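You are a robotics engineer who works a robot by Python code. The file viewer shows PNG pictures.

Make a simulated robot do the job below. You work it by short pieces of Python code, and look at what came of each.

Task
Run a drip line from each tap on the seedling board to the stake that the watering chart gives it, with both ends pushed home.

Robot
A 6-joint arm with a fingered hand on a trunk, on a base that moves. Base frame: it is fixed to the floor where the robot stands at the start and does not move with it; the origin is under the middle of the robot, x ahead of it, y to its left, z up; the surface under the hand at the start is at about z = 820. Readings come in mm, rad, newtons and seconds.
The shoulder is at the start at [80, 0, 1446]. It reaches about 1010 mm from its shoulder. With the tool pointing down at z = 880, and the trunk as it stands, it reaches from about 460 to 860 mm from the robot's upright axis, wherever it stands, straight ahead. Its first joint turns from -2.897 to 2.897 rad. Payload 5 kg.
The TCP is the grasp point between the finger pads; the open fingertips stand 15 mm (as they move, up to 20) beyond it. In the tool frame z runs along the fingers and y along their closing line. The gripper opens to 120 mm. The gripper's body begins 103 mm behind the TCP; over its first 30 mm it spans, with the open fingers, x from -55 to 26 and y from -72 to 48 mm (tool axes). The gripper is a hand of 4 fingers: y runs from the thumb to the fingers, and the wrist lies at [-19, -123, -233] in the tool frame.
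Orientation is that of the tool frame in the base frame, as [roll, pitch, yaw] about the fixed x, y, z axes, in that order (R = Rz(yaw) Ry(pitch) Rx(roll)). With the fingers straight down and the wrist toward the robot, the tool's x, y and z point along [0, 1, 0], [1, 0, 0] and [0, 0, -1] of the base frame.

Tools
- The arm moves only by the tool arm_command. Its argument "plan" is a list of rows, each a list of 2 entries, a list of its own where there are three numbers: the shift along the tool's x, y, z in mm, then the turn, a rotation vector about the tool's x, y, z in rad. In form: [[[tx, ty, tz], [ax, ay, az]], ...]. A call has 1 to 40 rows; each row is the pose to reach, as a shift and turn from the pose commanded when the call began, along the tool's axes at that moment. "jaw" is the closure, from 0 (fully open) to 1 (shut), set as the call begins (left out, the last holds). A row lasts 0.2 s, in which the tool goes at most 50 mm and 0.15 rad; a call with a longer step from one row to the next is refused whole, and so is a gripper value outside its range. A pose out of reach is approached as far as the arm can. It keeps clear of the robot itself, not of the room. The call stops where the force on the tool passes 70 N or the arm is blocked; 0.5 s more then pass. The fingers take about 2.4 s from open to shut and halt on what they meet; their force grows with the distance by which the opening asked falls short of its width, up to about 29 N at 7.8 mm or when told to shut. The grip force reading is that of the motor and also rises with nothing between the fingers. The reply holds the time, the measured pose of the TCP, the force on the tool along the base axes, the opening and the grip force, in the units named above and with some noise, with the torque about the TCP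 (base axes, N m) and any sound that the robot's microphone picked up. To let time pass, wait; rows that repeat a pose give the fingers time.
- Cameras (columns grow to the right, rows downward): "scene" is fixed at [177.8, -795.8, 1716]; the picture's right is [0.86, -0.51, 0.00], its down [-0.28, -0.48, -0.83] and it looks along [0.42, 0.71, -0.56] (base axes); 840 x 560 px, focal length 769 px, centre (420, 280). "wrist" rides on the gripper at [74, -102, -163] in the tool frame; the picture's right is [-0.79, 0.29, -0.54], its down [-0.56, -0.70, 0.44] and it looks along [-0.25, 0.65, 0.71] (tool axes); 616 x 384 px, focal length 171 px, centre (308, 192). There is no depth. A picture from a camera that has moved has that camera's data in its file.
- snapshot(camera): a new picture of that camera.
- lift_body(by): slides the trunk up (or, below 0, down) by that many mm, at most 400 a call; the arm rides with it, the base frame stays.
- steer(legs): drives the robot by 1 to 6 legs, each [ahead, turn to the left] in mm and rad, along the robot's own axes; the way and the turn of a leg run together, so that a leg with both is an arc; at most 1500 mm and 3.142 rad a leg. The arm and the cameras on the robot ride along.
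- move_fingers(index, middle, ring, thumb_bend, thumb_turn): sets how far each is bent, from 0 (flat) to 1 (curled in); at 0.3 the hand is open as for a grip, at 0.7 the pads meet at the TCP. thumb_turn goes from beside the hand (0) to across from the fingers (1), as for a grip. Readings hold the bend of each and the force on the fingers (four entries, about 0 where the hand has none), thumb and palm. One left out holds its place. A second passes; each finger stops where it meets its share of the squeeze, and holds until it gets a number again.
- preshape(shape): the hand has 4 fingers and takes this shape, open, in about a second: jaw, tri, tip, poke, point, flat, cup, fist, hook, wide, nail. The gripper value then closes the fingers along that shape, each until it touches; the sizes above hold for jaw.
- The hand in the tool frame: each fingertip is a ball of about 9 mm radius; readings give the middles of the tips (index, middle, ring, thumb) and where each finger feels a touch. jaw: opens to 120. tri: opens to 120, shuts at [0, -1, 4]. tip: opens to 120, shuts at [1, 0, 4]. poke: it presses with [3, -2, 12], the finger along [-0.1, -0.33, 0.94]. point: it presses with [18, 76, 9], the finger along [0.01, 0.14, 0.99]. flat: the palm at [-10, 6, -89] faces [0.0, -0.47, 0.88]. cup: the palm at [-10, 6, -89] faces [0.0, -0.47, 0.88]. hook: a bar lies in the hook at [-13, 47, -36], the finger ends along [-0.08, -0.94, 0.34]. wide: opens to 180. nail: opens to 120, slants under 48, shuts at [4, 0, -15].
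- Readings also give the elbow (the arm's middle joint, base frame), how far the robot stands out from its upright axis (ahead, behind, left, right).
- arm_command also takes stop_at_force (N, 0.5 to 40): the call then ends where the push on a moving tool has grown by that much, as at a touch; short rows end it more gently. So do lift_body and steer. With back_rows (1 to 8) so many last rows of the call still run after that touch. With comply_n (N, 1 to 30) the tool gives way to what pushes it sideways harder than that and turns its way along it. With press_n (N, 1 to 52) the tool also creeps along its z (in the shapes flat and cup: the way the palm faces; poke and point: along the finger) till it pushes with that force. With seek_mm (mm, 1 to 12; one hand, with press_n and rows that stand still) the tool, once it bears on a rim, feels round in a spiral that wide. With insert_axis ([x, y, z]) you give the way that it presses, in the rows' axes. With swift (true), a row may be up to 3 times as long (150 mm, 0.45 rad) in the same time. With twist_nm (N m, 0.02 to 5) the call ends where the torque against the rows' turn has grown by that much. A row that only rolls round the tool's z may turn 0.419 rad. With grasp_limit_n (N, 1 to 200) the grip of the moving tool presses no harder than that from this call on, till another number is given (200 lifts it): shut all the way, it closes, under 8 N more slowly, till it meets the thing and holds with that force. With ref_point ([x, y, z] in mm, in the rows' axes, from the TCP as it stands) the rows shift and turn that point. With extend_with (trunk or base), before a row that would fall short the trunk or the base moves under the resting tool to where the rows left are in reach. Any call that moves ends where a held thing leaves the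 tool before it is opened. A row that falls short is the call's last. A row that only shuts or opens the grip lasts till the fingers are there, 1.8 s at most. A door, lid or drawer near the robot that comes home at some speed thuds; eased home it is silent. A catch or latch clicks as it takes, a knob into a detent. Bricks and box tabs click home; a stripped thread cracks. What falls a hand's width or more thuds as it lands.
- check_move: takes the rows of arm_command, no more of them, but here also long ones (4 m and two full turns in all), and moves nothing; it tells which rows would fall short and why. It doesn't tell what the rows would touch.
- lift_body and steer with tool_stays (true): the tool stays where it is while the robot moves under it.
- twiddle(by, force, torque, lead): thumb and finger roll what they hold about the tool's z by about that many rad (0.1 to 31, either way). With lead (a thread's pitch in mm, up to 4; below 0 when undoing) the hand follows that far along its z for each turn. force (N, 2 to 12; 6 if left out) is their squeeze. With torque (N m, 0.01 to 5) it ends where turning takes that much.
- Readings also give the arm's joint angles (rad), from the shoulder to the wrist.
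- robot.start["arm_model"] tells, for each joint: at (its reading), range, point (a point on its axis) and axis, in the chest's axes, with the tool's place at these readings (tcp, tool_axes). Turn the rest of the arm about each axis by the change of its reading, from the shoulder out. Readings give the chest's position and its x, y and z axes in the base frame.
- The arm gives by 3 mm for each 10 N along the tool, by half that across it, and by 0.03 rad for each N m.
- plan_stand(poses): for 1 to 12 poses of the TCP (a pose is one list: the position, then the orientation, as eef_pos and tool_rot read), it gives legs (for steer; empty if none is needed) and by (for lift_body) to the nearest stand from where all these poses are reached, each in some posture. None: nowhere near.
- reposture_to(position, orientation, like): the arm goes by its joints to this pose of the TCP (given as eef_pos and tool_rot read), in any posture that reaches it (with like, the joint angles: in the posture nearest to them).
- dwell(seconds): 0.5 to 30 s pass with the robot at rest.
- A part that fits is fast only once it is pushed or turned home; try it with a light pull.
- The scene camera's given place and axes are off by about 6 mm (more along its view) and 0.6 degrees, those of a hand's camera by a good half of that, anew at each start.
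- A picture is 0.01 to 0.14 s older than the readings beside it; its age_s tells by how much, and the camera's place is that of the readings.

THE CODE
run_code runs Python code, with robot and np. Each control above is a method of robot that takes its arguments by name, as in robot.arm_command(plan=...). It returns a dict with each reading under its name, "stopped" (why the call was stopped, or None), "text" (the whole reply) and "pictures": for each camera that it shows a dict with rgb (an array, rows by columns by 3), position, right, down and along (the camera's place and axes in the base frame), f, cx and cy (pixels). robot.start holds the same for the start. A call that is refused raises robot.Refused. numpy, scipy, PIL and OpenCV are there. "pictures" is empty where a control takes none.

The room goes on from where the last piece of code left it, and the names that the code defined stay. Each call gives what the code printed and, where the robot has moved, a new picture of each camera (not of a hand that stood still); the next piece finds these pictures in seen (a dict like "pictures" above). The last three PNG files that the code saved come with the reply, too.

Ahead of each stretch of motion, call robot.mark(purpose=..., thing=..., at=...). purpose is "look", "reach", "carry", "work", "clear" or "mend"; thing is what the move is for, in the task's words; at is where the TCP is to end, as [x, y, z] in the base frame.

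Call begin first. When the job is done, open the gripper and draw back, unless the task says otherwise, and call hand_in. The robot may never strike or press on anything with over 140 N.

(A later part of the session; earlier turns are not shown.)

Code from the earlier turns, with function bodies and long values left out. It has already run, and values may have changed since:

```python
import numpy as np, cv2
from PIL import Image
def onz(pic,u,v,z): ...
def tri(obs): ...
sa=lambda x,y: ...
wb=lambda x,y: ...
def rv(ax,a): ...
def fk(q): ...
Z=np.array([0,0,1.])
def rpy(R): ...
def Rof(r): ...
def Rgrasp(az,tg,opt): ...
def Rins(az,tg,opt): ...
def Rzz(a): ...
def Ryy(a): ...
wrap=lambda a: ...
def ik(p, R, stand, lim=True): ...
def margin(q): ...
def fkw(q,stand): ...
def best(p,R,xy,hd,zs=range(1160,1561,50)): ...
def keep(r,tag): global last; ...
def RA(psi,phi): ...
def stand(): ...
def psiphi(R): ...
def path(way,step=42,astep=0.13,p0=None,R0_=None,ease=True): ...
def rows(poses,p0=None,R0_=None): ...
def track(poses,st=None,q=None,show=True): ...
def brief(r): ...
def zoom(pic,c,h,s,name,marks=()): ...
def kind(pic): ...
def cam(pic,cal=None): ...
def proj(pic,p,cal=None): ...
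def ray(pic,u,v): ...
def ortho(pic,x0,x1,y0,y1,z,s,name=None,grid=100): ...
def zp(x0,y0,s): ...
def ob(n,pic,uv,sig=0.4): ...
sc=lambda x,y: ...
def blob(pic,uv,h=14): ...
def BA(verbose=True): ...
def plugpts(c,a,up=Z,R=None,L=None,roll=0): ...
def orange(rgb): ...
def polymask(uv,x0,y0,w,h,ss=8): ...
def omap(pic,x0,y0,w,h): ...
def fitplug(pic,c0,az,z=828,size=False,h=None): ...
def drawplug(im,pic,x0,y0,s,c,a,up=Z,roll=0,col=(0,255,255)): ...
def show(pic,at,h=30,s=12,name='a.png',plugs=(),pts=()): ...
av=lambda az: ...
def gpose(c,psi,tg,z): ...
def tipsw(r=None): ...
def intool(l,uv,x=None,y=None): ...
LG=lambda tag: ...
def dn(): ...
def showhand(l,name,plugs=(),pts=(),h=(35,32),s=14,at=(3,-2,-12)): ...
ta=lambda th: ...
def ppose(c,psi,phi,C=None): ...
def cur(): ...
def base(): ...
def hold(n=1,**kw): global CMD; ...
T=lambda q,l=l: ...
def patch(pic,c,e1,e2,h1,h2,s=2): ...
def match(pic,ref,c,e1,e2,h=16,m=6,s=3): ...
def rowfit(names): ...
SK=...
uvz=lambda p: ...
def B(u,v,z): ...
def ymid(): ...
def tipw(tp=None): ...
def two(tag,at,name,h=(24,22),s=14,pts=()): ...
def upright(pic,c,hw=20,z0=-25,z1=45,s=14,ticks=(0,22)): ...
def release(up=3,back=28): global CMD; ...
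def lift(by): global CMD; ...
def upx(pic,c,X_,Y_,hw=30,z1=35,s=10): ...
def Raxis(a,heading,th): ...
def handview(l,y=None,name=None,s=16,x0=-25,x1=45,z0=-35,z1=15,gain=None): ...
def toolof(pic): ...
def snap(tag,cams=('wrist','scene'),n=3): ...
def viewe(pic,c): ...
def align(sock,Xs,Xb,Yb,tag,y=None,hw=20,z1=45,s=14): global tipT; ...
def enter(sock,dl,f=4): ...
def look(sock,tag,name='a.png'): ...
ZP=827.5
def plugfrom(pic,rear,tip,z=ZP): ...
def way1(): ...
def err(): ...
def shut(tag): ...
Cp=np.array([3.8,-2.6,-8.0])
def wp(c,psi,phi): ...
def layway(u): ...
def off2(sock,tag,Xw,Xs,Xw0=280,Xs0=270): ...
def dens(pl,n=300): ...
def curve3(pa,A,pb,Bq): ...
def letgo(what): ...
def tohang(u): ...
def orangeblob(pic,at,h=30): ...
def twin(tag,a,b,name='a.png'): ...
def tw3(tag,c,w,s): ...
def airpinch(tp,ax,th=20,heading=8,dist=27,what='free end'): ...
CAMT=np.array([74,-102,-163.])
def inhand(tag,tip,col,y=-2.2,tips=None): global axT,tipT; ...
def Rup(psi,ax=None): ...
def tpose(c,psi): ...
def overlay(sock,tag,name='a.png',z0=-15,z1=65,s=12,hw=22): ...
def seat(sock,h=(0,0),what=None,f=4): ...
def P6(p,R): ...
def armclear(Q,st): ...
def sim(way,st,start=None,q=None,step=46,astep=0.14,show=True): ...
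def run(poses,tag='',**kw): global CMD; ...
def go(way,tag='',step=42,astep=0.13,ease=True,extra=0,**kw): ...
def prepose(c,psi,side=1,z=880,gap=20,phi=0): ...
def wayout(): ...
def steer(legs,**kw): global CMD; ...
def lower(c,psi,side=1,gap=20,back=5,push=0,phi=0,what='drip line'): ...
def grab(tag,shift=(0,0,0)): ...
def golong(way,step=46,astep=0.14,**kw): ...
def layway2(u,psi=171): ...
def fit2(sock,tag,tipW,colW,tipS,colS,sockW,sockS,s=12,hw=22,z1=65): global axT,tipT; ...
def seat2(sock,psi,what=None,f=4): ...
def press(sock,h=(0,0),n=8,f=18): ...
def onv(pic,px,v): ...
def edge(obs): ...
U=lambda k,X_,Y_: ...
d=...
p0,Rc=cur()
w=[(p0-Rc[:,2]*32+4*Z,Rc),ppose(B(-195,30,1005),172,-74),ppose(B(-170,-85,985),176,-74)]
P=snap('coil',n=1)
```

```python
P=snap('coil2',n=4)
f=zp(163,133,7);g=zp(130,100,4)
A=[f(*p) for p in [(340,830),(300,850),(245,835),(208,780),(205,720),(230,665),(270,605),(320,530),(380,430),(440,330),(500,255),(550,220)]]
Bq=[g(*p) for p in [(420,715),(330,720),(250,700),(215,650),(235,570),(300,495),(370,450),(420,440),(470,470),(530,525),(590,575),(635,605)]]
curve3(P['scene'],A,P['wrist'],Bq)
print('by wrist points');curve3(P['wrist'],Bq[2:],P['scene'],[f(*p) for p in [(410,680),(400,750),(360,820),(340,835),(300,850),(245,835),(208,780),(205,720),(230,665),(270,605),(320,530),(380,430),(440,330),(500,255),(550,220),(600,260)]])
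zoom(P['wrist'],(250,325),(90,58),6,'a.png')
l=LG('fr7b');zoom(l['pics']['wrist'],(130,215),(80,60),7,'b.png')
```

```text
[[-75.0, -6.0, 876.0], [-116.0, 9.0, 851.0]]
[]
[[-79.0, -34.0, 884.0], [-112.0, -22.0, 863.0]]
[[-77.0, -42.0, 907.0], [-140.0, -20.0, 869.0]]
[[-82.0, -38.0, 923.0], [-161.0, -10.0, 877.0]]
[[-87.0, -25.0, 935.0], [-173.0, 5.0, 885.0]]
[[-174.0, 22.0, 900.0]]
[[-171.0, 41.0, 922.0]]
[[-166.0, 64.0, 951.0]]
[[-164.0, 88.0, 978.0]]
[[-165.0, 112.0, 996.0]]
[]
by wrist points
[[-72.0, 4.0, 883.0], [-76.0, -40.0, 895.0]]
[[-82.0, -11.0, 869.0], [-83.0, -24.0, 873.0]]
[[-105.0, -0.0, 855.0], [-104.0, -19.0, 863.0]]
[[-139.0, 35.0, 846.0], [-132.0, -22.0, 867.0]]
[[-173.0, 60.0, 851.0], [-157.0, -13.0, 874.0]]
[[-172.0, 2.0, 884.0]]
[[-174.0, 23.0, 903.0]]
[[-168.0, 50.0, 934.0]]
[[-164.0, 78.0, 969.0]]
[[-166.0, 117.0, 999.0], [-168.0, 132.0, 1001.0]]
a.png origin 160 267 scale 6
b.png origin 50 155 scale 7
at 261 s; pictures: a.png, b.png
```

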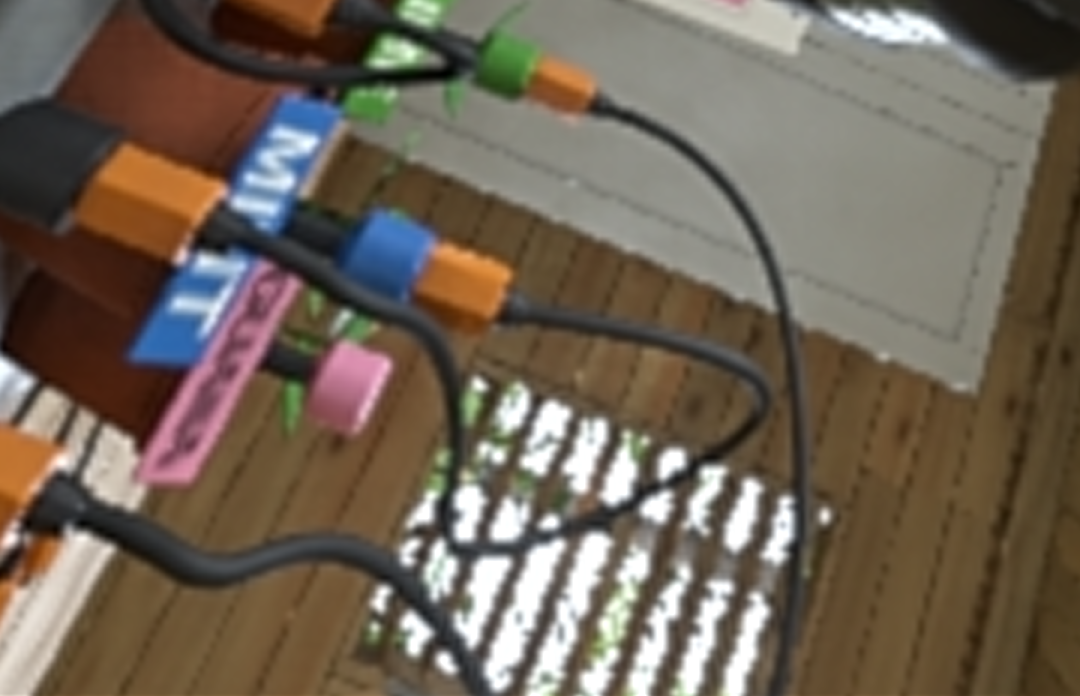

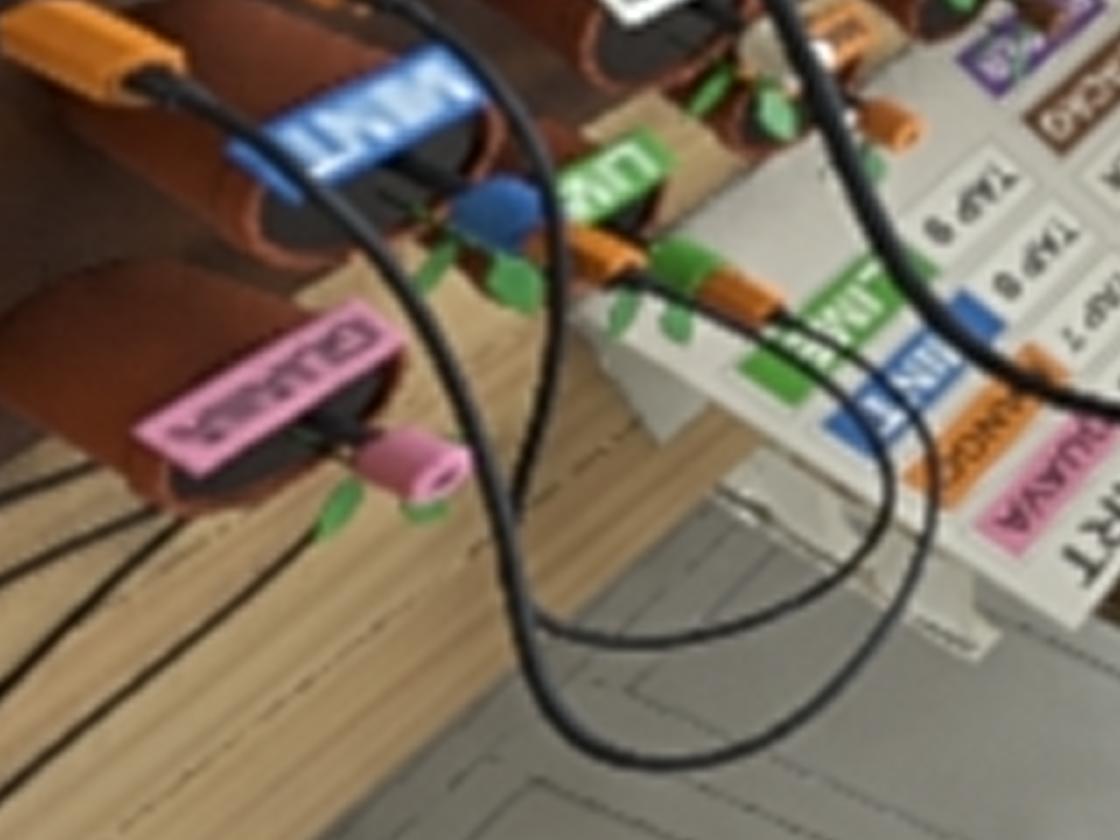

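```python
g=zp(160,267,6);h=zp(50,155,7)
W8=[g(*p) for p in [(230,230),(330,285),(420,330),(455,400),(450,500),(470,548),(560,535),(680,470),(760,410),(740,370),(640,335),(520,310)]]
S8=[f(*p) for p in [(385,770),(390,700),(440,640),(540,585),(660,540),(800,515),(900,490),(965,440),(992,370),(965,290),(880,230),(790,208),(700,225),(630,280),(585,360),(575,450),(577,520)]]
V8=[h(*p) for p in [(400,0),(480,70),(540,170),(558,290),(545,420),(517,520),(520,590),(545,625),(640,645),(760,620),(860,560),(890,480),(850,400),(750,330),(640,275)]]
Wf=LG('fr7b')['pics']['wrist']
print('line 8');curve3(P['scene'],S8[2:-1],Wf,V8)
S9=[f(*p) for p in [(455,830),(458,760),(500,700),(600,620),(700,540),(780,465),(835,400),(845,330),(825,250),(790,185),(757,153),(742,200),(752,370)]]
V9=[h(*p) for p in [(150,85),(280,165),(390,280),(470,440),(515,600),(560,720),(660,765),(790,720),(900,610),(932,490),(900,400),(790,320)]]
print('line 9');curve3(P['scene'],S9[2:-1],Wf,V9)
print('line 8 (coil view)');curve3(P['scene'],S8[2:-1],P['wrist'],W8)
```

```text
line 8
[[-39.0, 21.0, 947.0]]
[[-29.0, 50.0, 959.0]]
[[-10.0, 81.0, 972.0]]
[[2.0, 120.0, 971.0], [-76.0, 158.0, 926.0]]
[[20.0, 144.0, 979.0], [-96.0, 204.0, 912.0]]
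[[33.0, 160.0, 995.0], [-110.0, 236.0, 914.0]]
[[27.0, 174.0, 1010.0], [-115.0, 252.0, 932.0]]
[[12.0, 176.0, 1030.0], [-109.0, 242.0, 965.0]]
[[-3.0, 159.0, 1049.0], [-81.0, 200.0, 1009.0]]
[[-16.0, 138.0, 1058.0], [-50.0, 155.0, 1041.0]]
[[-4.0, 104.0, 1067.0], [-39.0, 120.0, 1050.0]]
[[25.0, 67.0, 1072.0], [-43.0, 98.0, 1038.0]]
[[49.0, 39.0, 1066.0], [-44.0, 81.0, 1017.0]]
[[59.0, 28.0, 1046.0], [-42.0, 73.0, 991.0]]
line 9
[[4.0, 18.0, 947.0]]
[[10.0, 49.0, 965.0]]
[[25.0, 76.0, 988.0]]
[[45.0, 94.0, 1014.0]]
[[61.0, 106.0, 1037.0]]
[[64.0, 110.0, 1058.0], [-104.0, 196.0, 968.0]]
[[50.0, 114.0, 1076.0], [-97.0, 188.0, 1000.0]]
[[25.0, 119.0, 1085.0], [-70.0, 166.0, 1038.0]]
[]
[[32.0, 100.0, 1088.0], [-65.0, 147.0, 1040.0]]
line 8 (coil view)
[[-39.0, 21.0, 947.0]]
[[-29.0, 49.0, 960.0]]
[[6.0, 73.0, 981.0]]
[[-5.0, 123.0, 968.0], [1.0, 120.0, 971.0], [14.0, 114.0, 978.0]]
[[24.0, 142.0, 981.0]]
[[33.0, 160.0, 995.0]]
[[31.0, 173.0, 1012.0], [-17.0, 199.0, 986.0]]
[[18.0, 174.0, 1033.0], [-22.0, 195.0, 1012.0]]
[[-4.0, 160.0, 1048.0], [-29.0, 173.0, 1036.0]]
[[-19.0, 140.0, 1056.0], [-32.0, 146.0, 1050.0]]
[]
[[-28.0, 91.0, 1045.0], [-40.0, 97.0, 1039.0]]
[[-22.0, 71.0, 1028.0], [-43.0, 80.0, 1017.0]]
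[[-9.0, 58.0, 1009.0], [-42.0, 72.0, 991.0]]
at 261 s; pictures: none, as the robot has not moved
```

```python
a=ortho(LG('pre7')['pics']['wrist'],1030,1150,-100,20,ZP,5,None,grid=20);b=ortho(LG('lf7')['pics']['wrist'],1030,1150,-100,20,ZP,5,None,grid=20)
Image.fromarray(np.hstack([a,b])).save('a.png')
A2=np.array([1077,-43,ZP])
for ph in(-25,-30,-35,-40):
    for nm,(p,R) in dict(pre=prepose(A2,125,1,875,phi=ph),push=prepose(A2,125,1,835,gap=49,phi=ph),grip=gpose(A2,125,ph,831)).items():
        s=[q for q in ik(p,R,stand()) if q[5]<0]
        print(ph,nm,np.round(s[0],2).tolist() if s else None,'cam',p+R@CAMT)
for psi in(250,260,270,280):
    s=ik(*tpose(SK['guava']-10*Z,psi),stand());print(psi,[np.round(q,2).tolist() for q in s])
```

```text
-25 pre [0.09, 1.04, 0.0, 0.74, 0.15, -1.03, -0.88] cam [893.3  -6.4 995.7]
-25 push None cam [917.   10.2 955.7]
-25 grip None cam [921.2   1.6 934.8]
-30 pre [0.07, 0.98, 0.0, 0.84, 0.08, -1.01, -0.87] cam [887.5   1.8 983.2]
-30 push [0.04, 1.11, 0.0, 0.44, 0.07, -0.75, -0.86] cam [911.3  18.4 943.2]
-30 grip None cam [916.3   8.6 923.5]
-35 pre [0.05, 0.93, 0.0, 0.91, 0.01, -0.98, -0.87] cam [882.5   9.1 970. ]
-35 push [0.02, 1.03, 0.0, 0.58, -0.02, -0.76, -0.84] cam [906.2  25.7 930. ]
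-35 grip [0.04, 1.11, 0.0, 0.35, -0.0, -0.61, -0.86] cam [912.   14.8 911.4]
-40 pre [0.03, 0.88, 0.0, 0.97, -0.07, -0.94, -0.87] cam [878.1  15.3 956. ]
-40 push [0.0, 0.97, 0.0, 0.67, -0.11, -0.74, -0.81] cam [901.8  32.  916. ]
-40 grip [0.02, 1.03, 0.0, 0.51, -0.1, -0.63, -0.82] cam [908.3  20.1 898.7]
250 [[-0.57, 0.63, 0.0, 1.33, 1.36, -1.41, -2.43], [-0.57, 0.63, 0.0, 1.33, -1.79, 1.41, 0.71]]
260 [[-0.56, 0.74, 0.0, 1.11, 1.43, -1.57, -2.56], [-0.56, 0.74, 0.0, 1.11, -1.71, 1.57, 0.58]]
270 [[-0.55, 0.89, 0.0, 0.82, 1.46, -1.72, -2.73], [-0.55, 0.89, 0.0, 0.82, -1.69, 1.72, 0.41]]
280 []
at 261 s; pictures: a.png
```

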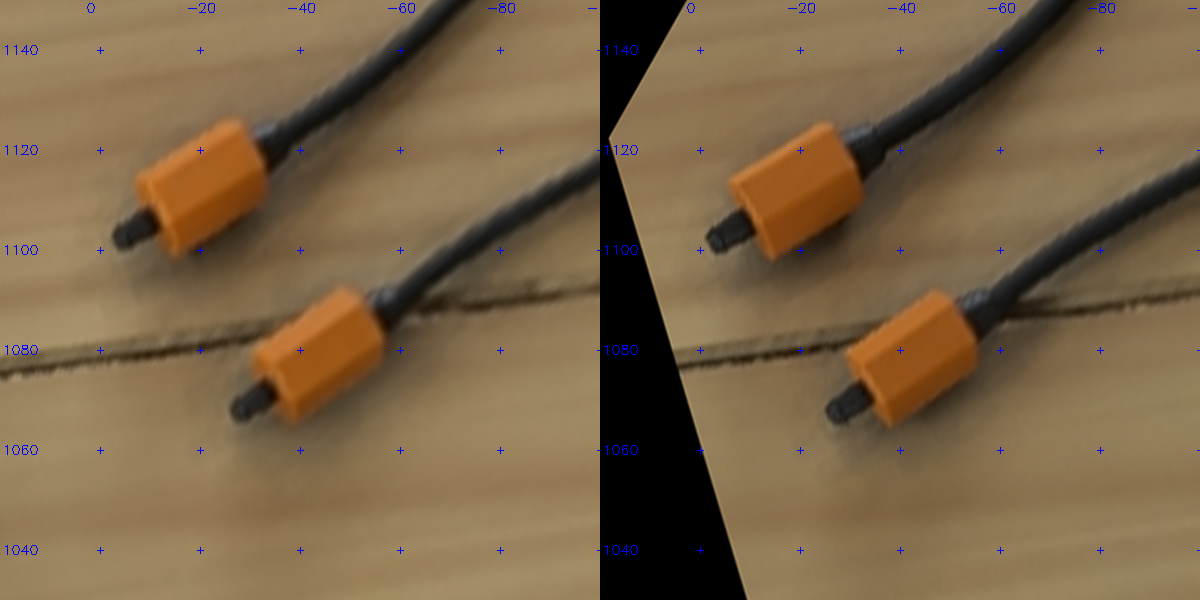

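```python
A2=np.array([1079,-43,ZP]);phA=-35
st0=stand();Sh=(st0[0],st0[1],st0[2],1300);Sl=(st0[0],st0[1],st0[2],1220)
pp,Rp=prepose(A2,125,1,875,phi=phA)
wA=[ppose(B(-40,-140,1060),168,-70),ppose([520,360,1050],145,-55),ppose([780,90,1000],128,-40),(pp+[-25,5,85],Rp)]
t=sim(wA,Sh,(cur()[0]+60*Z,cur()[1]))
t2=sim([(pp,Rp)],Sl,(wA[-1][0]-80*Z,Rp),t['q'])
pg,Rg=gpose(A2-5*av(125),125,phA,831)
t3=sim([(pg,Rg)],Sl,(pp,Rp),t2['q'])
t4=sim([gpose([1030,-45],120,-24,831),gpose([960,-45],110,0,831)],Sl,(pg,Rg),t3['q'],step=25,astep=0.08)
```

```text
rows 25 margin 0.20 maxjump 0.21 elbow z 920 wrist z 1135 end q [0.04, 0.87, 0.0, 1.11, 0.0, -1.12, -0.86]
   clearance 66 [ 475. -185.  936.]
rows 1 margin 0.89 maxjump 0.18 elbow z 1015 wrist z 1081 end q [0.05, 0.95, 0.0, 0.93, 0.01, -1.02, -0.87]
   clearance 130 [ 569.  -22. 1015.]
rows 2 margin 0.35 maxjump 0.35 elbow z 1033 wrist z 1022 end q [0.04, 1.13, 0.0, 0.39, 0.0, -0.66, -0.87]
   clearance 148 [ 634.  340. 1022.]
rows 10 margin 0.51 maxjump 0.16 elbow z 975 wrist z 1026 end q [0.16, 0.83, 0.0, 1.07, 0.31, -1.33, -0.5]
   clearance 91 [601. -57. 975.]
at 261 s; pictures: none, as the robot has not moved
```

```python
robot.mark(purpose='reach',thing='drip line for tap 6',at=[float(v) for v in pp])
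lift(60)
go(wA,jaw=0.35,step=47,astep=0.14)
lift(-80)
go([(pp,Rp)],step=20)
P=snap('pre6')
ortho(P['wrist'],1020,1160,-110,30,ZP,6,'a.png',grid=20)
```

```text
t 262.5 pos [ 397.2  706.1 1046.5] psi,phi 176.2 -74.0 F [-0.3, 0.1, -0.4] T [-0.03, 0.02, 0.03] w 27.3 gf 0.1 ff [0.1, 0.0, 0.0, 0.1, 0.1, 0.0] stopped None
  tips [3.9, 22.7, -15.2] [3.5, -21.9, -16.7] q [-1.621, 0.661, 0.0, 1.4, -1.093, -1.216, -0.466] chest z 1300.4
rows 25 margin 0.20 maxjump 0.21 elbow z 920 wrist z 1135 end q [0.04, 0.87, 0.0, 1.1, 0.0, -1.12, -0.86]
t 268.0 pos [1029.6  -55.3  961.5] psi,phi 125.0 -34.8 F [-0.3, -0.2, -0.1] T [0.01, -0.01, -0.01] w 74.9 gf 0.1 ff [0.0, 0.1, 0.0, 0.0, 0.0, 0.0] stopped None
  tips [0.8, 48.3, 5.2] [0.8, -49.7, 3.0] q [0.044, 0.866, 0.0, 1.108, 0.005, -1.119, -0.864] chest z 1300.5
  | joints allow a turn about the tool's z of: [1.745, -0.698]
  err [-1.8 -1.6 -2.4] [ 0.1  0.2 -0.1]
t 269.6 pos [1031.   -54.3  881.3] psi,phi 125.0 -34.8 F [0.0, 0.7, -0.2] T [0.04, -0.01, -0.01] w 74.9 gf 0.0 ff [0.0, 0.0, 0.1, 0.0, 0.0, 0.0] stopped None
  tips [0.8, 48.3, 5.2] [0.8, -49.7, 3.0] q [0.042, 0.866, 0.0, 1.105, 0.003, -1.114, -0.866] chest z 1221.3
rows 2 margin 0.89 maxjump 0.09 elbow z 1001 wrist z 1081 end q [0.05, 0.95, 0.0, 0.93, 0.01, -1.02, -0.87]
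t 270.4 pos [1056.3  -58.8  876.3] psi,phi 125.0 -34.9 F [0.5, -0.1, -0.3] T [0.0, -0.02, -0.02] w 74.9 gf 0.1 ff [0.0, 0.0, 0.0, 0.1, 0.0, 0.0] stopped None
  tips [0.8, 48.3, 5.2] [0.8, -49.7, 3.0] q [0.049, 0.946, 0.0, 0.925, 0.009, -1.018, -0.871] chest z 1221.3
  | joints allow a turn about the tool's z of: [1.571, -0.524]
  err [-0.1 -0.1 -2.6] [ 0.1  0.1 -0.1]
at 270 s; pictures: scene, wrist, a.png
```

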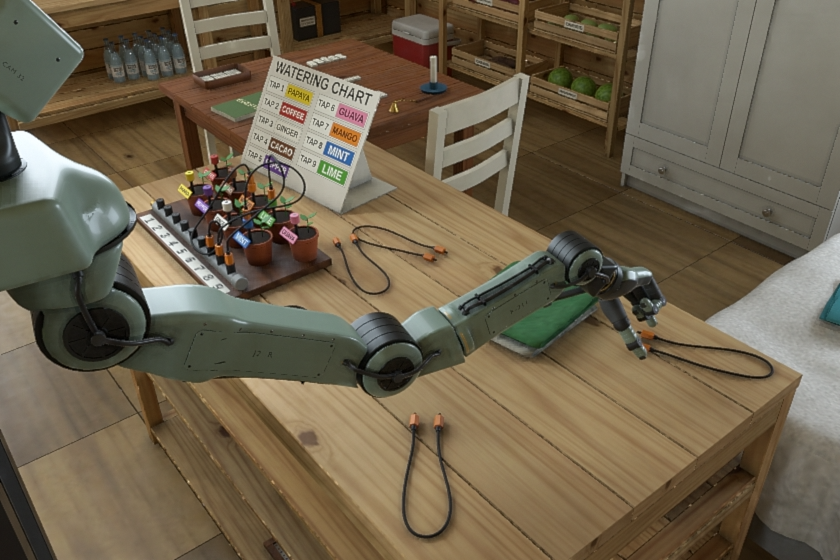

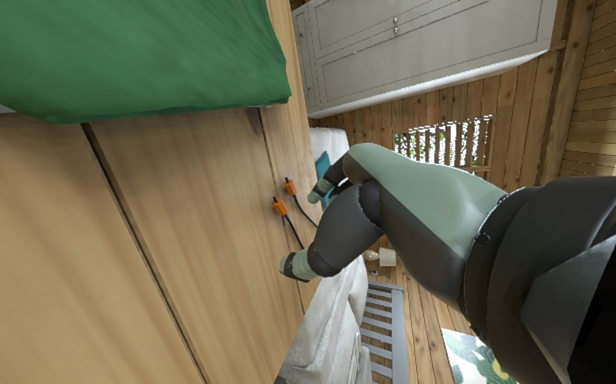

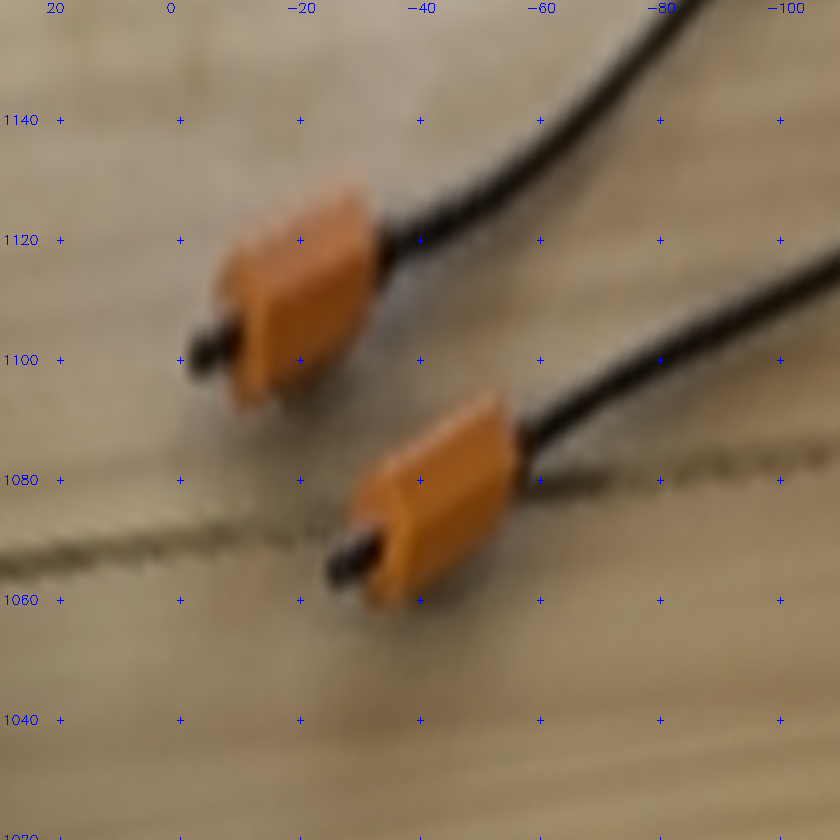

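```python
A2=np.array([1077.5,-42.8,ZP])
lower(A2,125,phi=phA,gap=20.3,back=4.5,what='drip line for tap 6')
P=snap('dn6');handview(LG('dn6'),y=-2,name='a.png',z0=-40,z1=10)
ortho(P['wrist'],1020,1160,-110,30,ZP,6,'b.png',grid=20)
```

```text
rows 6 margin 0.61 maxjump 0.10 elbow z 1007 wrist z 1043 end q [0.02, 1.03, 0.0, 0.65, -0.02, -0.82, -0.84]
t 271.9 pos [1077.4  -42.2  837.3] psi,phi 125.1 -34.8 F [0.0, -0.5, 0.2] T [-0.01, 0.02, 0.02] w 74.8 gf 0.0 ff [0.0, 0.0, 0.0, 0.1, 0.0, 0.1] stopped None
  tips [0.8, 48.3, 5.2] [0.8, -49.7, 3.0] q [0.023, 1.025, 0.0, 0.651, -0.017, -0.82, -0.838] chest z 1221.3
  | joints allow a turn about the tool's z of: [1.047, -0.175]
  err [-2.  -0.5 -3.6] [-0.   0.2 -0.1]
rows 6 margin 0.29 maxjump 0.08 elbow z 1053 wrist z 1021 end q [0.04, 1.15, 0.0, 0.33, 0.0, -0.62, -0.86]
t 274.2 pos [1089.1  -54.8  821.1] psi,phi 125.0 -34.8 F [-1.1, -0.2, 1.1] T [0.03, -0.02, -0.02] w 27.7 gf 0.1 ff [0.6, 0.0, 0.1, 0.0, 0.0, 0.0] stopped stopped in row 6: the force on the tool changed by as much as was asked; the commanded pose now lies on the row's line, as far along as the tool got
  tips [2.2, 24.0, -14.4] [2.4, -23.8, -16.1] q [0.04, 1.134, 0.0, 0.368, 0.003, -0.646, -0.864] chest z 1219.6
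  | touch: [[8.5, 18.7, -4.5], -, -, -]
  | joints allow a turn about the tool's z of: [0.873, 0.0]
  | stopped in row 6: the force on the tool changed by as much as was asked; the commanded pose now lies on the row's line, as far along as the tool got
[[1103.   -32.8  831.7]
 [1063.2  -59.3  832.9]]
hand view y -2 x=X/16+-25 z=Y/16+-40
at 274 s; pictures: scene, wrist, a.png, b.png
```

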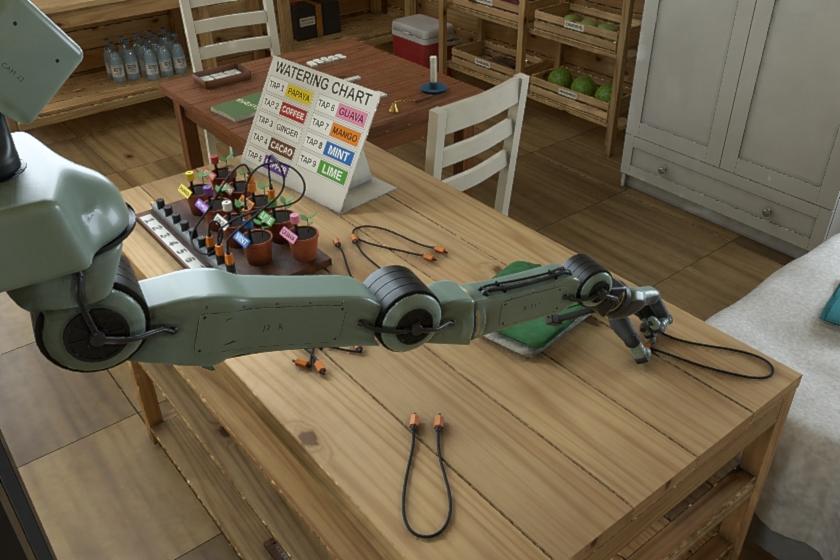

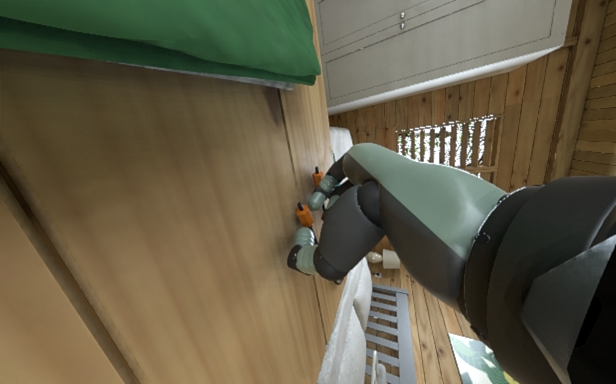

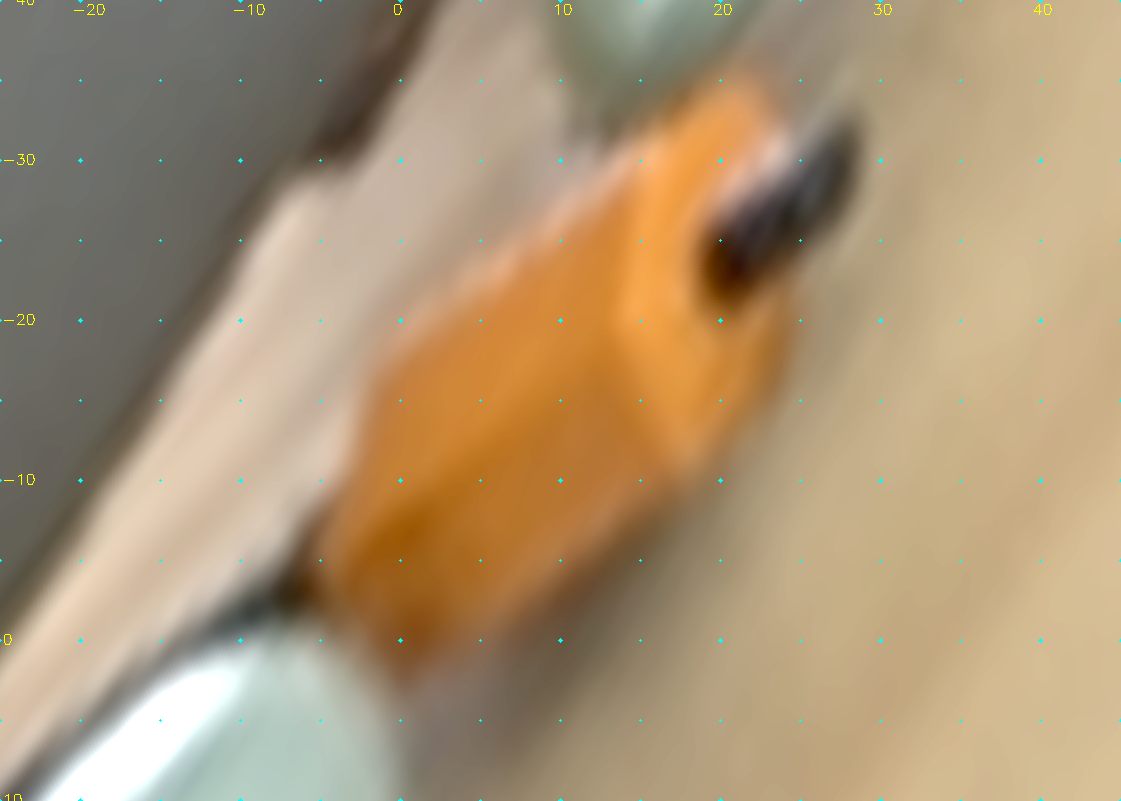

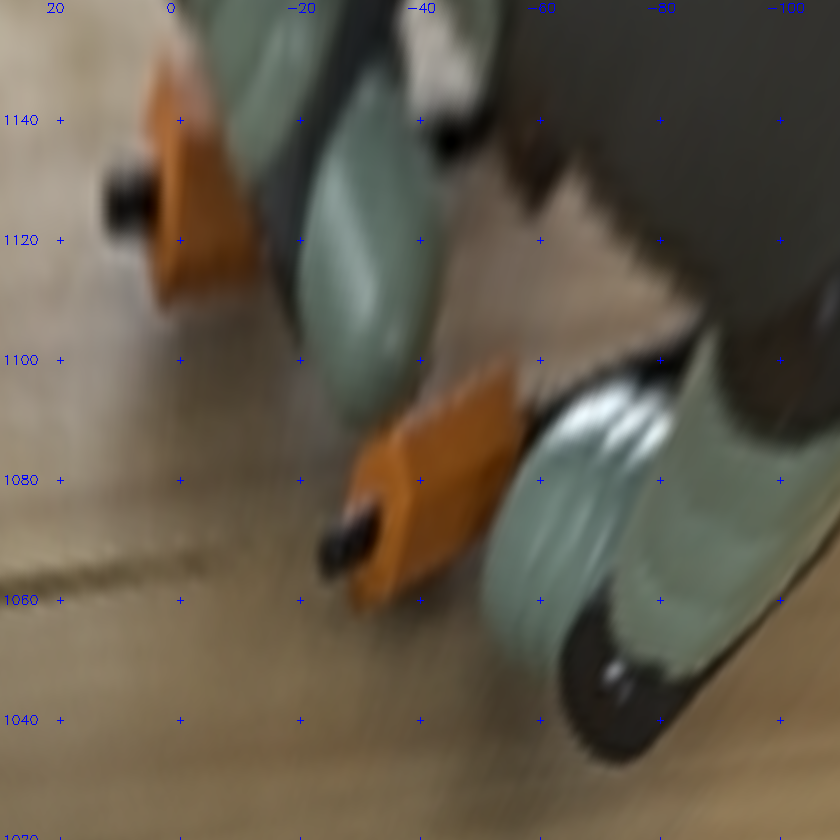

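```python
hold(2,jaw=1,grasp_limit_n=5,press_n=3,insert_axis=dn())
if min(last['finger forces'][0],last['finger forces'][4])<2.5: hold(1,jaw=1,grasp_limit_n=5,press_n=3,insert_axis=dn())
snap('gr6',cams=('wrist',));handview(LG('gr6'),y=-2.2,name='b.png',z0=-40,z1=10)
m=tipsw()[[0,3]].mean(0);print(m)
w=[gpose([1045,-45],123,-28,m[2]-0.3),gpose([1000,-45],119,-12,m[2]-1),gpose([965,-45],115,3,m[2]-1.5)]
robot.mark(purpose='carry',thing='drip line to tap 6',at=[float(v) for v in layway(-135)[-1][0]])
if min(last['finger forces'][0],last['finger forces'][4])>2:
    go(w,step=18,astep=0.085,press_n=2,insert_axis=dn())
snap('sl6',cams=('wrist',));handview(LG('sl6'),y=-2.2,name='a.png')
```

```text
t 276.1 pos [1088.6  -54.6  820.7] psi,phi 125.0 -34.8 F [1.6, -0.5, 3.0] T [0.05, 0.0, -0.02] w 10.3 gf 4.9 ff [5.0, 0.0, 0.0, 0.1, 2.9, 0.0] stopped None
  tips [5.2, 11.8, -15.1] [1.5, -17.4, -17.4] q [0.04, 1.127, 0.0, 0.384, 0.003, -0.656, -0.862] chest z 1219.6
  | mean force: [0.92, -0.32, 2.23]
  | touch: [[7.4, 6.9, -11.3], -, -, [4.8, -10.0, -12.4]]
  | joints allow a turn about the tool's z of: [0.873, 0.0]
hand view y -2.2 x=X/16+-25 z=Y/16+-40
[1078.9  -46.4  831.6]
rows 10 margin 0.53 maxjump 0.18 elbow z 994 wrist z 1025 end q [0.19, 0.89, 0.0, 0.94, 0.41, -1.33, -0.6]
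t 278.5 pos [968.  -49.4 817.9] psi,phi 114.9 3.1 F [0.2, -0.6, 0.5] T [-0.02, 0.02, -0.01] w 7.6 gf 2.6 ff [2.9, 0.0, 0.1, 0.0, 2.6, 0.0] stopped None
  tips [5.3, 11.3, -13.3] [2.7, -15.4, -16.6] q [0.192, 0.904, 0.0, 0.927, 0.41, -1.33, -0.606] chest z 1219.6
  | touch: [[2.5, 4.7, -9.8], -, -, [5.1, -8.2, -11.8]]
  | joints allow a turn about the tool's z of: [1.745, -0.349]
hand view y -2.2 x=X/16+-25 z=Y/16+-35
at 279 s; pictures: scene, wrist, b.png, a.png
```

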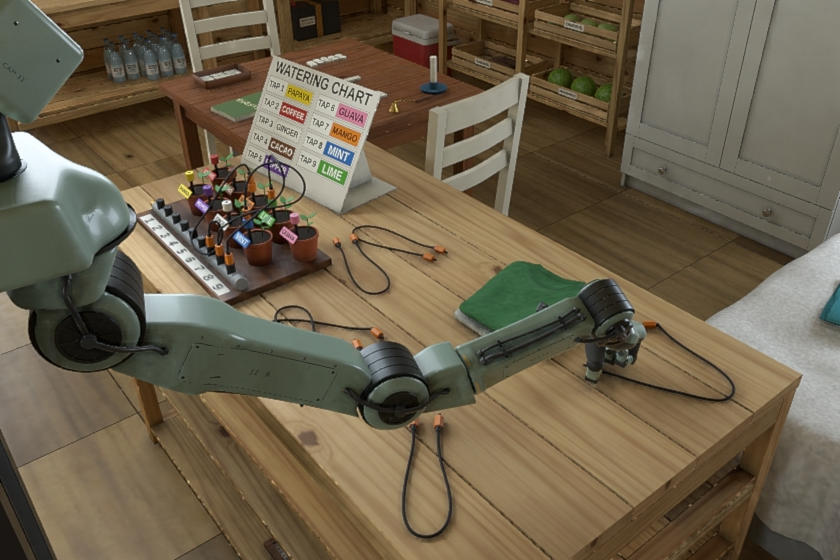

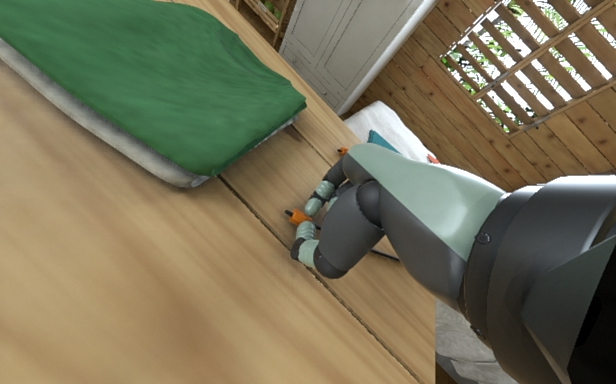

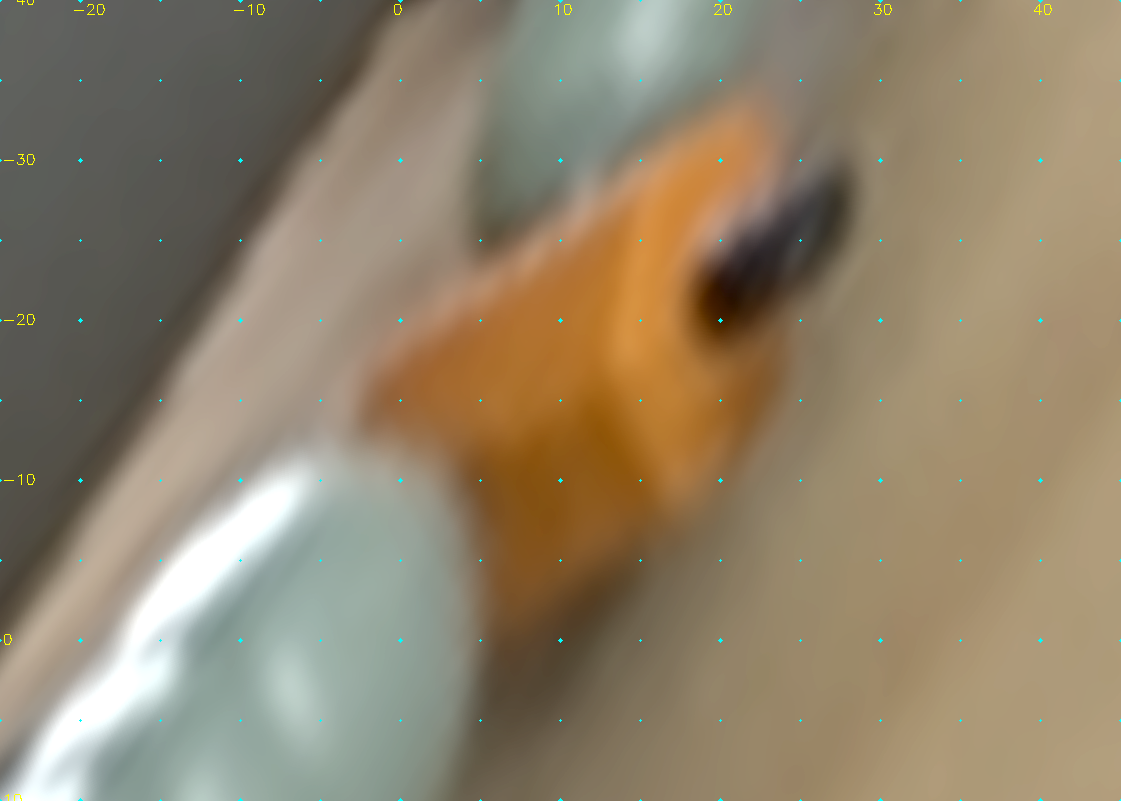

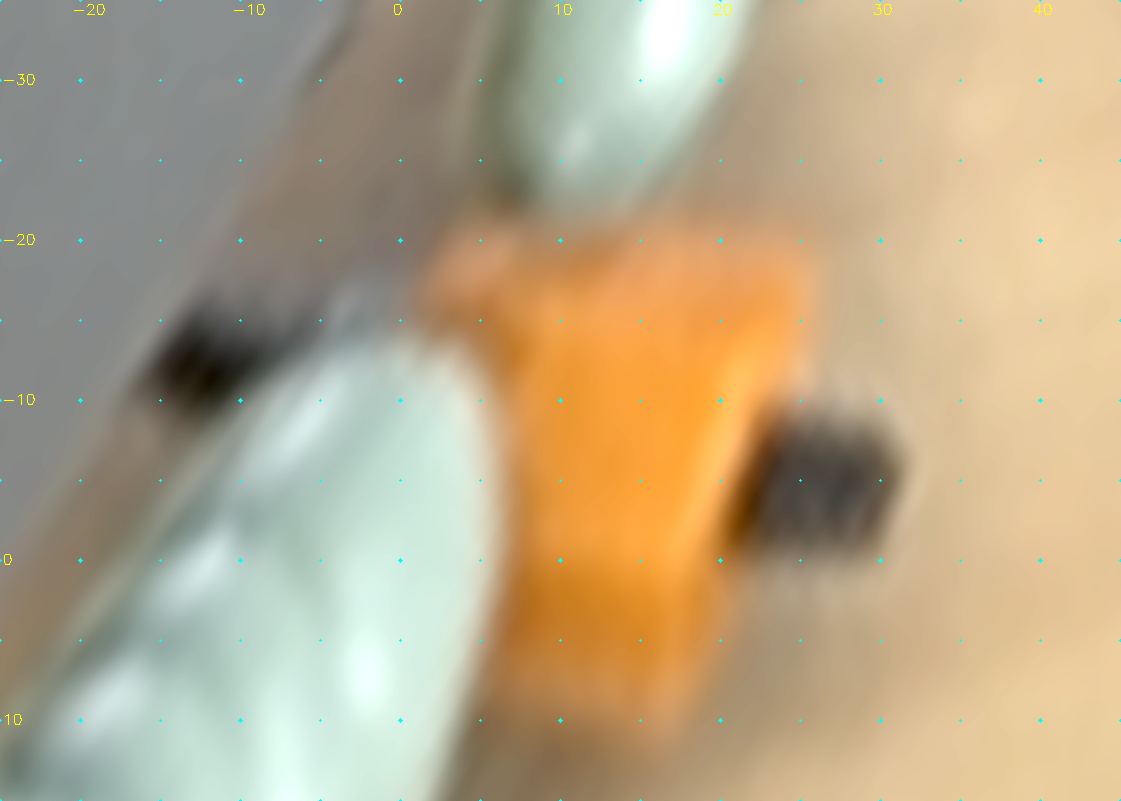

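```python
hold(1,jaw=1,grasp_limit_n=200)
lift(80)
snap('lf6',cams=('wrist',));handview(LG('lf6'),y=-2.2,name='a.png')
tipT=np.array([30.8,-2.2,-7.1]);axT=np.array([1.,0,0.03]);axT/=np.linalg.norm(axT)
def layway3(u,psi=171,left=110):
    T=lambda a,b,c,ps:tpose(B(u+a,b,c-27),ps)
    return [T(-left+35,-272,1215,194),T(-left,-275,1075,197),T(-left-5,-205,1035,197),T(-left+15,-135,1008,190),T(-14,-45,962,psi+5),T(0,0,880.8+27+14,psi)]
c0=cur()[0]+cur()[1]@Cp
w6=[wp(c0+[-20,0,130],120,-25),wp([880,-30,1170],132,-60),wp([720,130,1270],145,-82),wp(B(100,-90,1290),165,-87),wp(B(-70,-220,1275),184,-88)]+layway3(-135)
t=sim(w6,stand());print(np.round(t['Q'],2)[::3])
```

```text
t 279.2 pos [968.2 -49.2 817.6] psi,phi 114.9 3.1 F [0.5, -0.3, 0.5] T [0.0, -0.06, 0.0] w 7.4 gf 13.1 ff [10.1, 0.0, 0.0, 0.0, 10.5, 0.0] stopped None
  tips [4.9, 10.9, -14.6] [2.5, -14.8, -17.6] q [0.19, 0.906, 0.0, 0.925, 0.41, -1.328, -0.606] chest z 1219.5
  | mean force: [0.2, -0.46, 0.4]
  | touch: [[2.6, 5.5, -9.1], -, -, [4.2, -8.6, -9.9]]
  | joints allow a turn about the tool's z of: [1.745, -0.349]
t 280.7 pos [968.2 -48.9 895.7] psi,phi 114.9 3.1 F [-0.2, -0.1, 0.4] T [0.01, -0.02, -0.02] w 6.7 gf 12.5 ff [11.0, 0.0, 0.0, 0.0, 11.5, 0.1] stopped None
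  tips [5.5, 10.5, -13.6] [3.2, -15.9, -16.9] q [0.19, 0.904, 0.0, 0.925, 0.41, -1.328, -0.606] chest z 1299.8
  | touch: [[3.3, 6.0, -7.8], -, -, [4.2, -8.4, -9.6]]
hand view y -2.2 x=X/16+-25 z=Y/16+-35
rows 44 margin -0.01 maxjump 0.17 elbow z 972 wrist z 952 end q [-1.51, 0.59, 0.0, 1.0, -1.53, -1.02, -0.02]
   clearance 101 [ 386. -135.  986.]
[[ 0.2  0.9  0.   1.   0.3 -1.4 -0.6]
 [ 0.1  0.8  0.   1.5  0.1 -1.5 -0.7]
 [-0.   0.8  0.   1.8 -0.1 -1.6 -1. ]
 [-0.1  0.7  0.   2.2 -0.2 -1.6 -1.3]
 [-0.4  0.6  0.   2.4 -0.4 -1.6 -1.4]
 [-0.7  0.6  0.   2.6 -0.7 -1.7 -1.5]
 [-1.1  0.6  0.   2.5 -1.  -1.6 -1.6]
 [-1.5  0.6  0.   2.4 -1.2 -1.6 -1.4]
 [-1.7  0.7  0.   2.2 -1.3 -1.5 -1.3]
 [-1.9  0.7  0.   2.  -1.2 -1.5 -1.2]
 [-1.9  0.8  0.   1.7 -1.1 -1.3 -1. ]
 [-1.9  0.7  0.   1.5 -1.2 -1.1 -0.7]
 [-1.8  0.6  0.   1.3 -1.3 -0.9 -0.4]
 [-1.6  0.6  0.   1.2 -1.4 -0.9 -0.3]
 [-1.5  0.6  0.   1.1 -1.5 -1.  -0.1]]
at 281 s; pictures: scene, wrist, a.png
```

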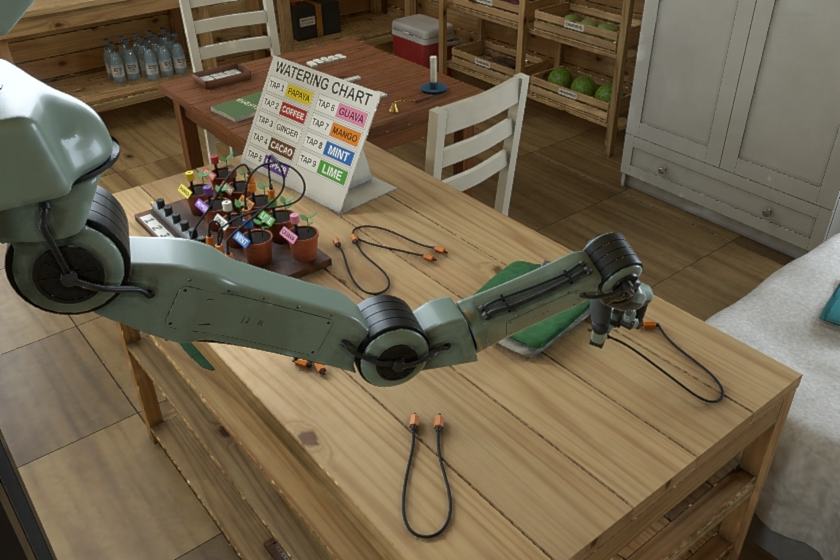

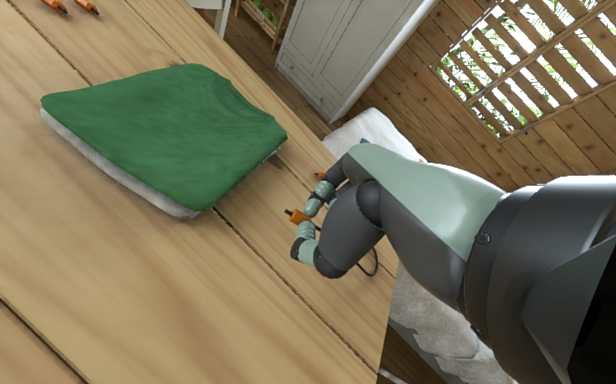

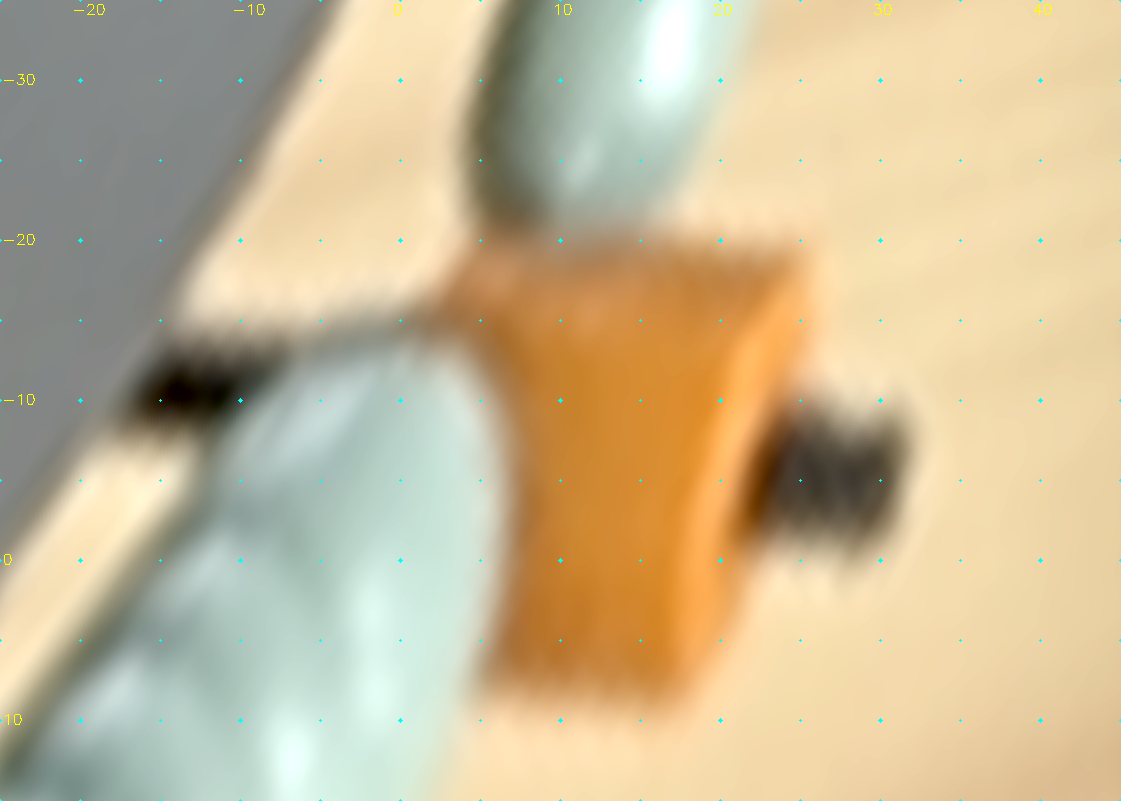

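```python
w6=[wp(c0+[-20,0,130],120,-25),wp([900,-10,1170],132,-60),wp([770,180,1270],146,-82),wp([600,370,1295],157,-87),wp(B(70,-95,1295),168,-87),wp(B(-80,-220,1275),184,-88)]+layway3(-135)
t=sim(w6,stand());assert t['margin']>0.05
go(w6[:7],step=44,jaw=1,grasp_limit_n=200)
go(w6[7:],step=36,jaw=1,grasp_limit_n=200)
snap('ab6',n=3);handview(LG('ab6'),y=-2.2,name='b.png');overlay('tap6','ab6')
```

```text
rows 44 margin 0.23 maxjump 0.17 elbow z 972 wrist z 952 end q [-1.51, 0.59, 0.0, 1.0, -1.53, -1.02, -0.02]
   clearance 114 [ 372. -126.  998.]
rows 35 margin 0.23 maxjump 0.16 elbow z 998 wrist z 1150 end q [-1.91, 0.77, 0.0, 1.58, -1.15, -1.2, -0.85]
t 288.4 pos [ 201.7  720.5 1215.9] psi,phi 194.0 -88.6 F [-0.1, 0.0, 0.6] T [-0.03, 0.05, -0.01] w 4.4 gf 13.4 ff [19.1, 0.0, 0.0, 0.0, 17.1, 0.0] stopped None
  tips [10.1, 9.7, -14.8] [3.6, -14.8, -16.0] q [-1.913, 0.757, 0.0, 1.59, -1.152, -1.203, -0.845] chest z 1299.8
  | touch: [[7.7, 4.7, -9.7], -, -, [9.6, -8.9, -8.8]]
  | joints allow a turn about the tool's z of: [1.745, -1.745]
  err [-3.1 -3.  -2.7] [-0.  -0.4  0. ]
rows 15 margin 0.83 maxjump 0.11 elbow z 971 wrist z 952 end q [-1.51, 0.59, 0.0, 1.0, -1.53, -1.02, -0.02]
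t 291.9 pos [484.  682.1 925.6] psi,phi 171.4 -88.8 F [-0.5, 1.0, -0.1] T [-0.01, -0.01, 0.04] w 4.8 gf 13.1 ff [11.9, 0.0, 0.1, 0.0, 12.4, 0.0] stopped None
  tips [4.9, 10.1, -14.9] [3.7, -14.5, -16.0] q [-1.513, 0.581, 0.0, 1.011, -1.541, -1.016, -0.017] chest z 1299.8
  | touch: [[3.7, 4.1, -9.3], -, -, [3.0, -7.7, -8.9]]
  | joints allow a turn about the tool's z of: [0.524, -1.222]
  err [-1.6 -1.7  0.2] [-0.4 -0.5  0.2]
hand view y -2.2 x=X/16+-25 z=Y/16+-35
at 293 s; pictures: scene, wrist, b.png, a.png
```

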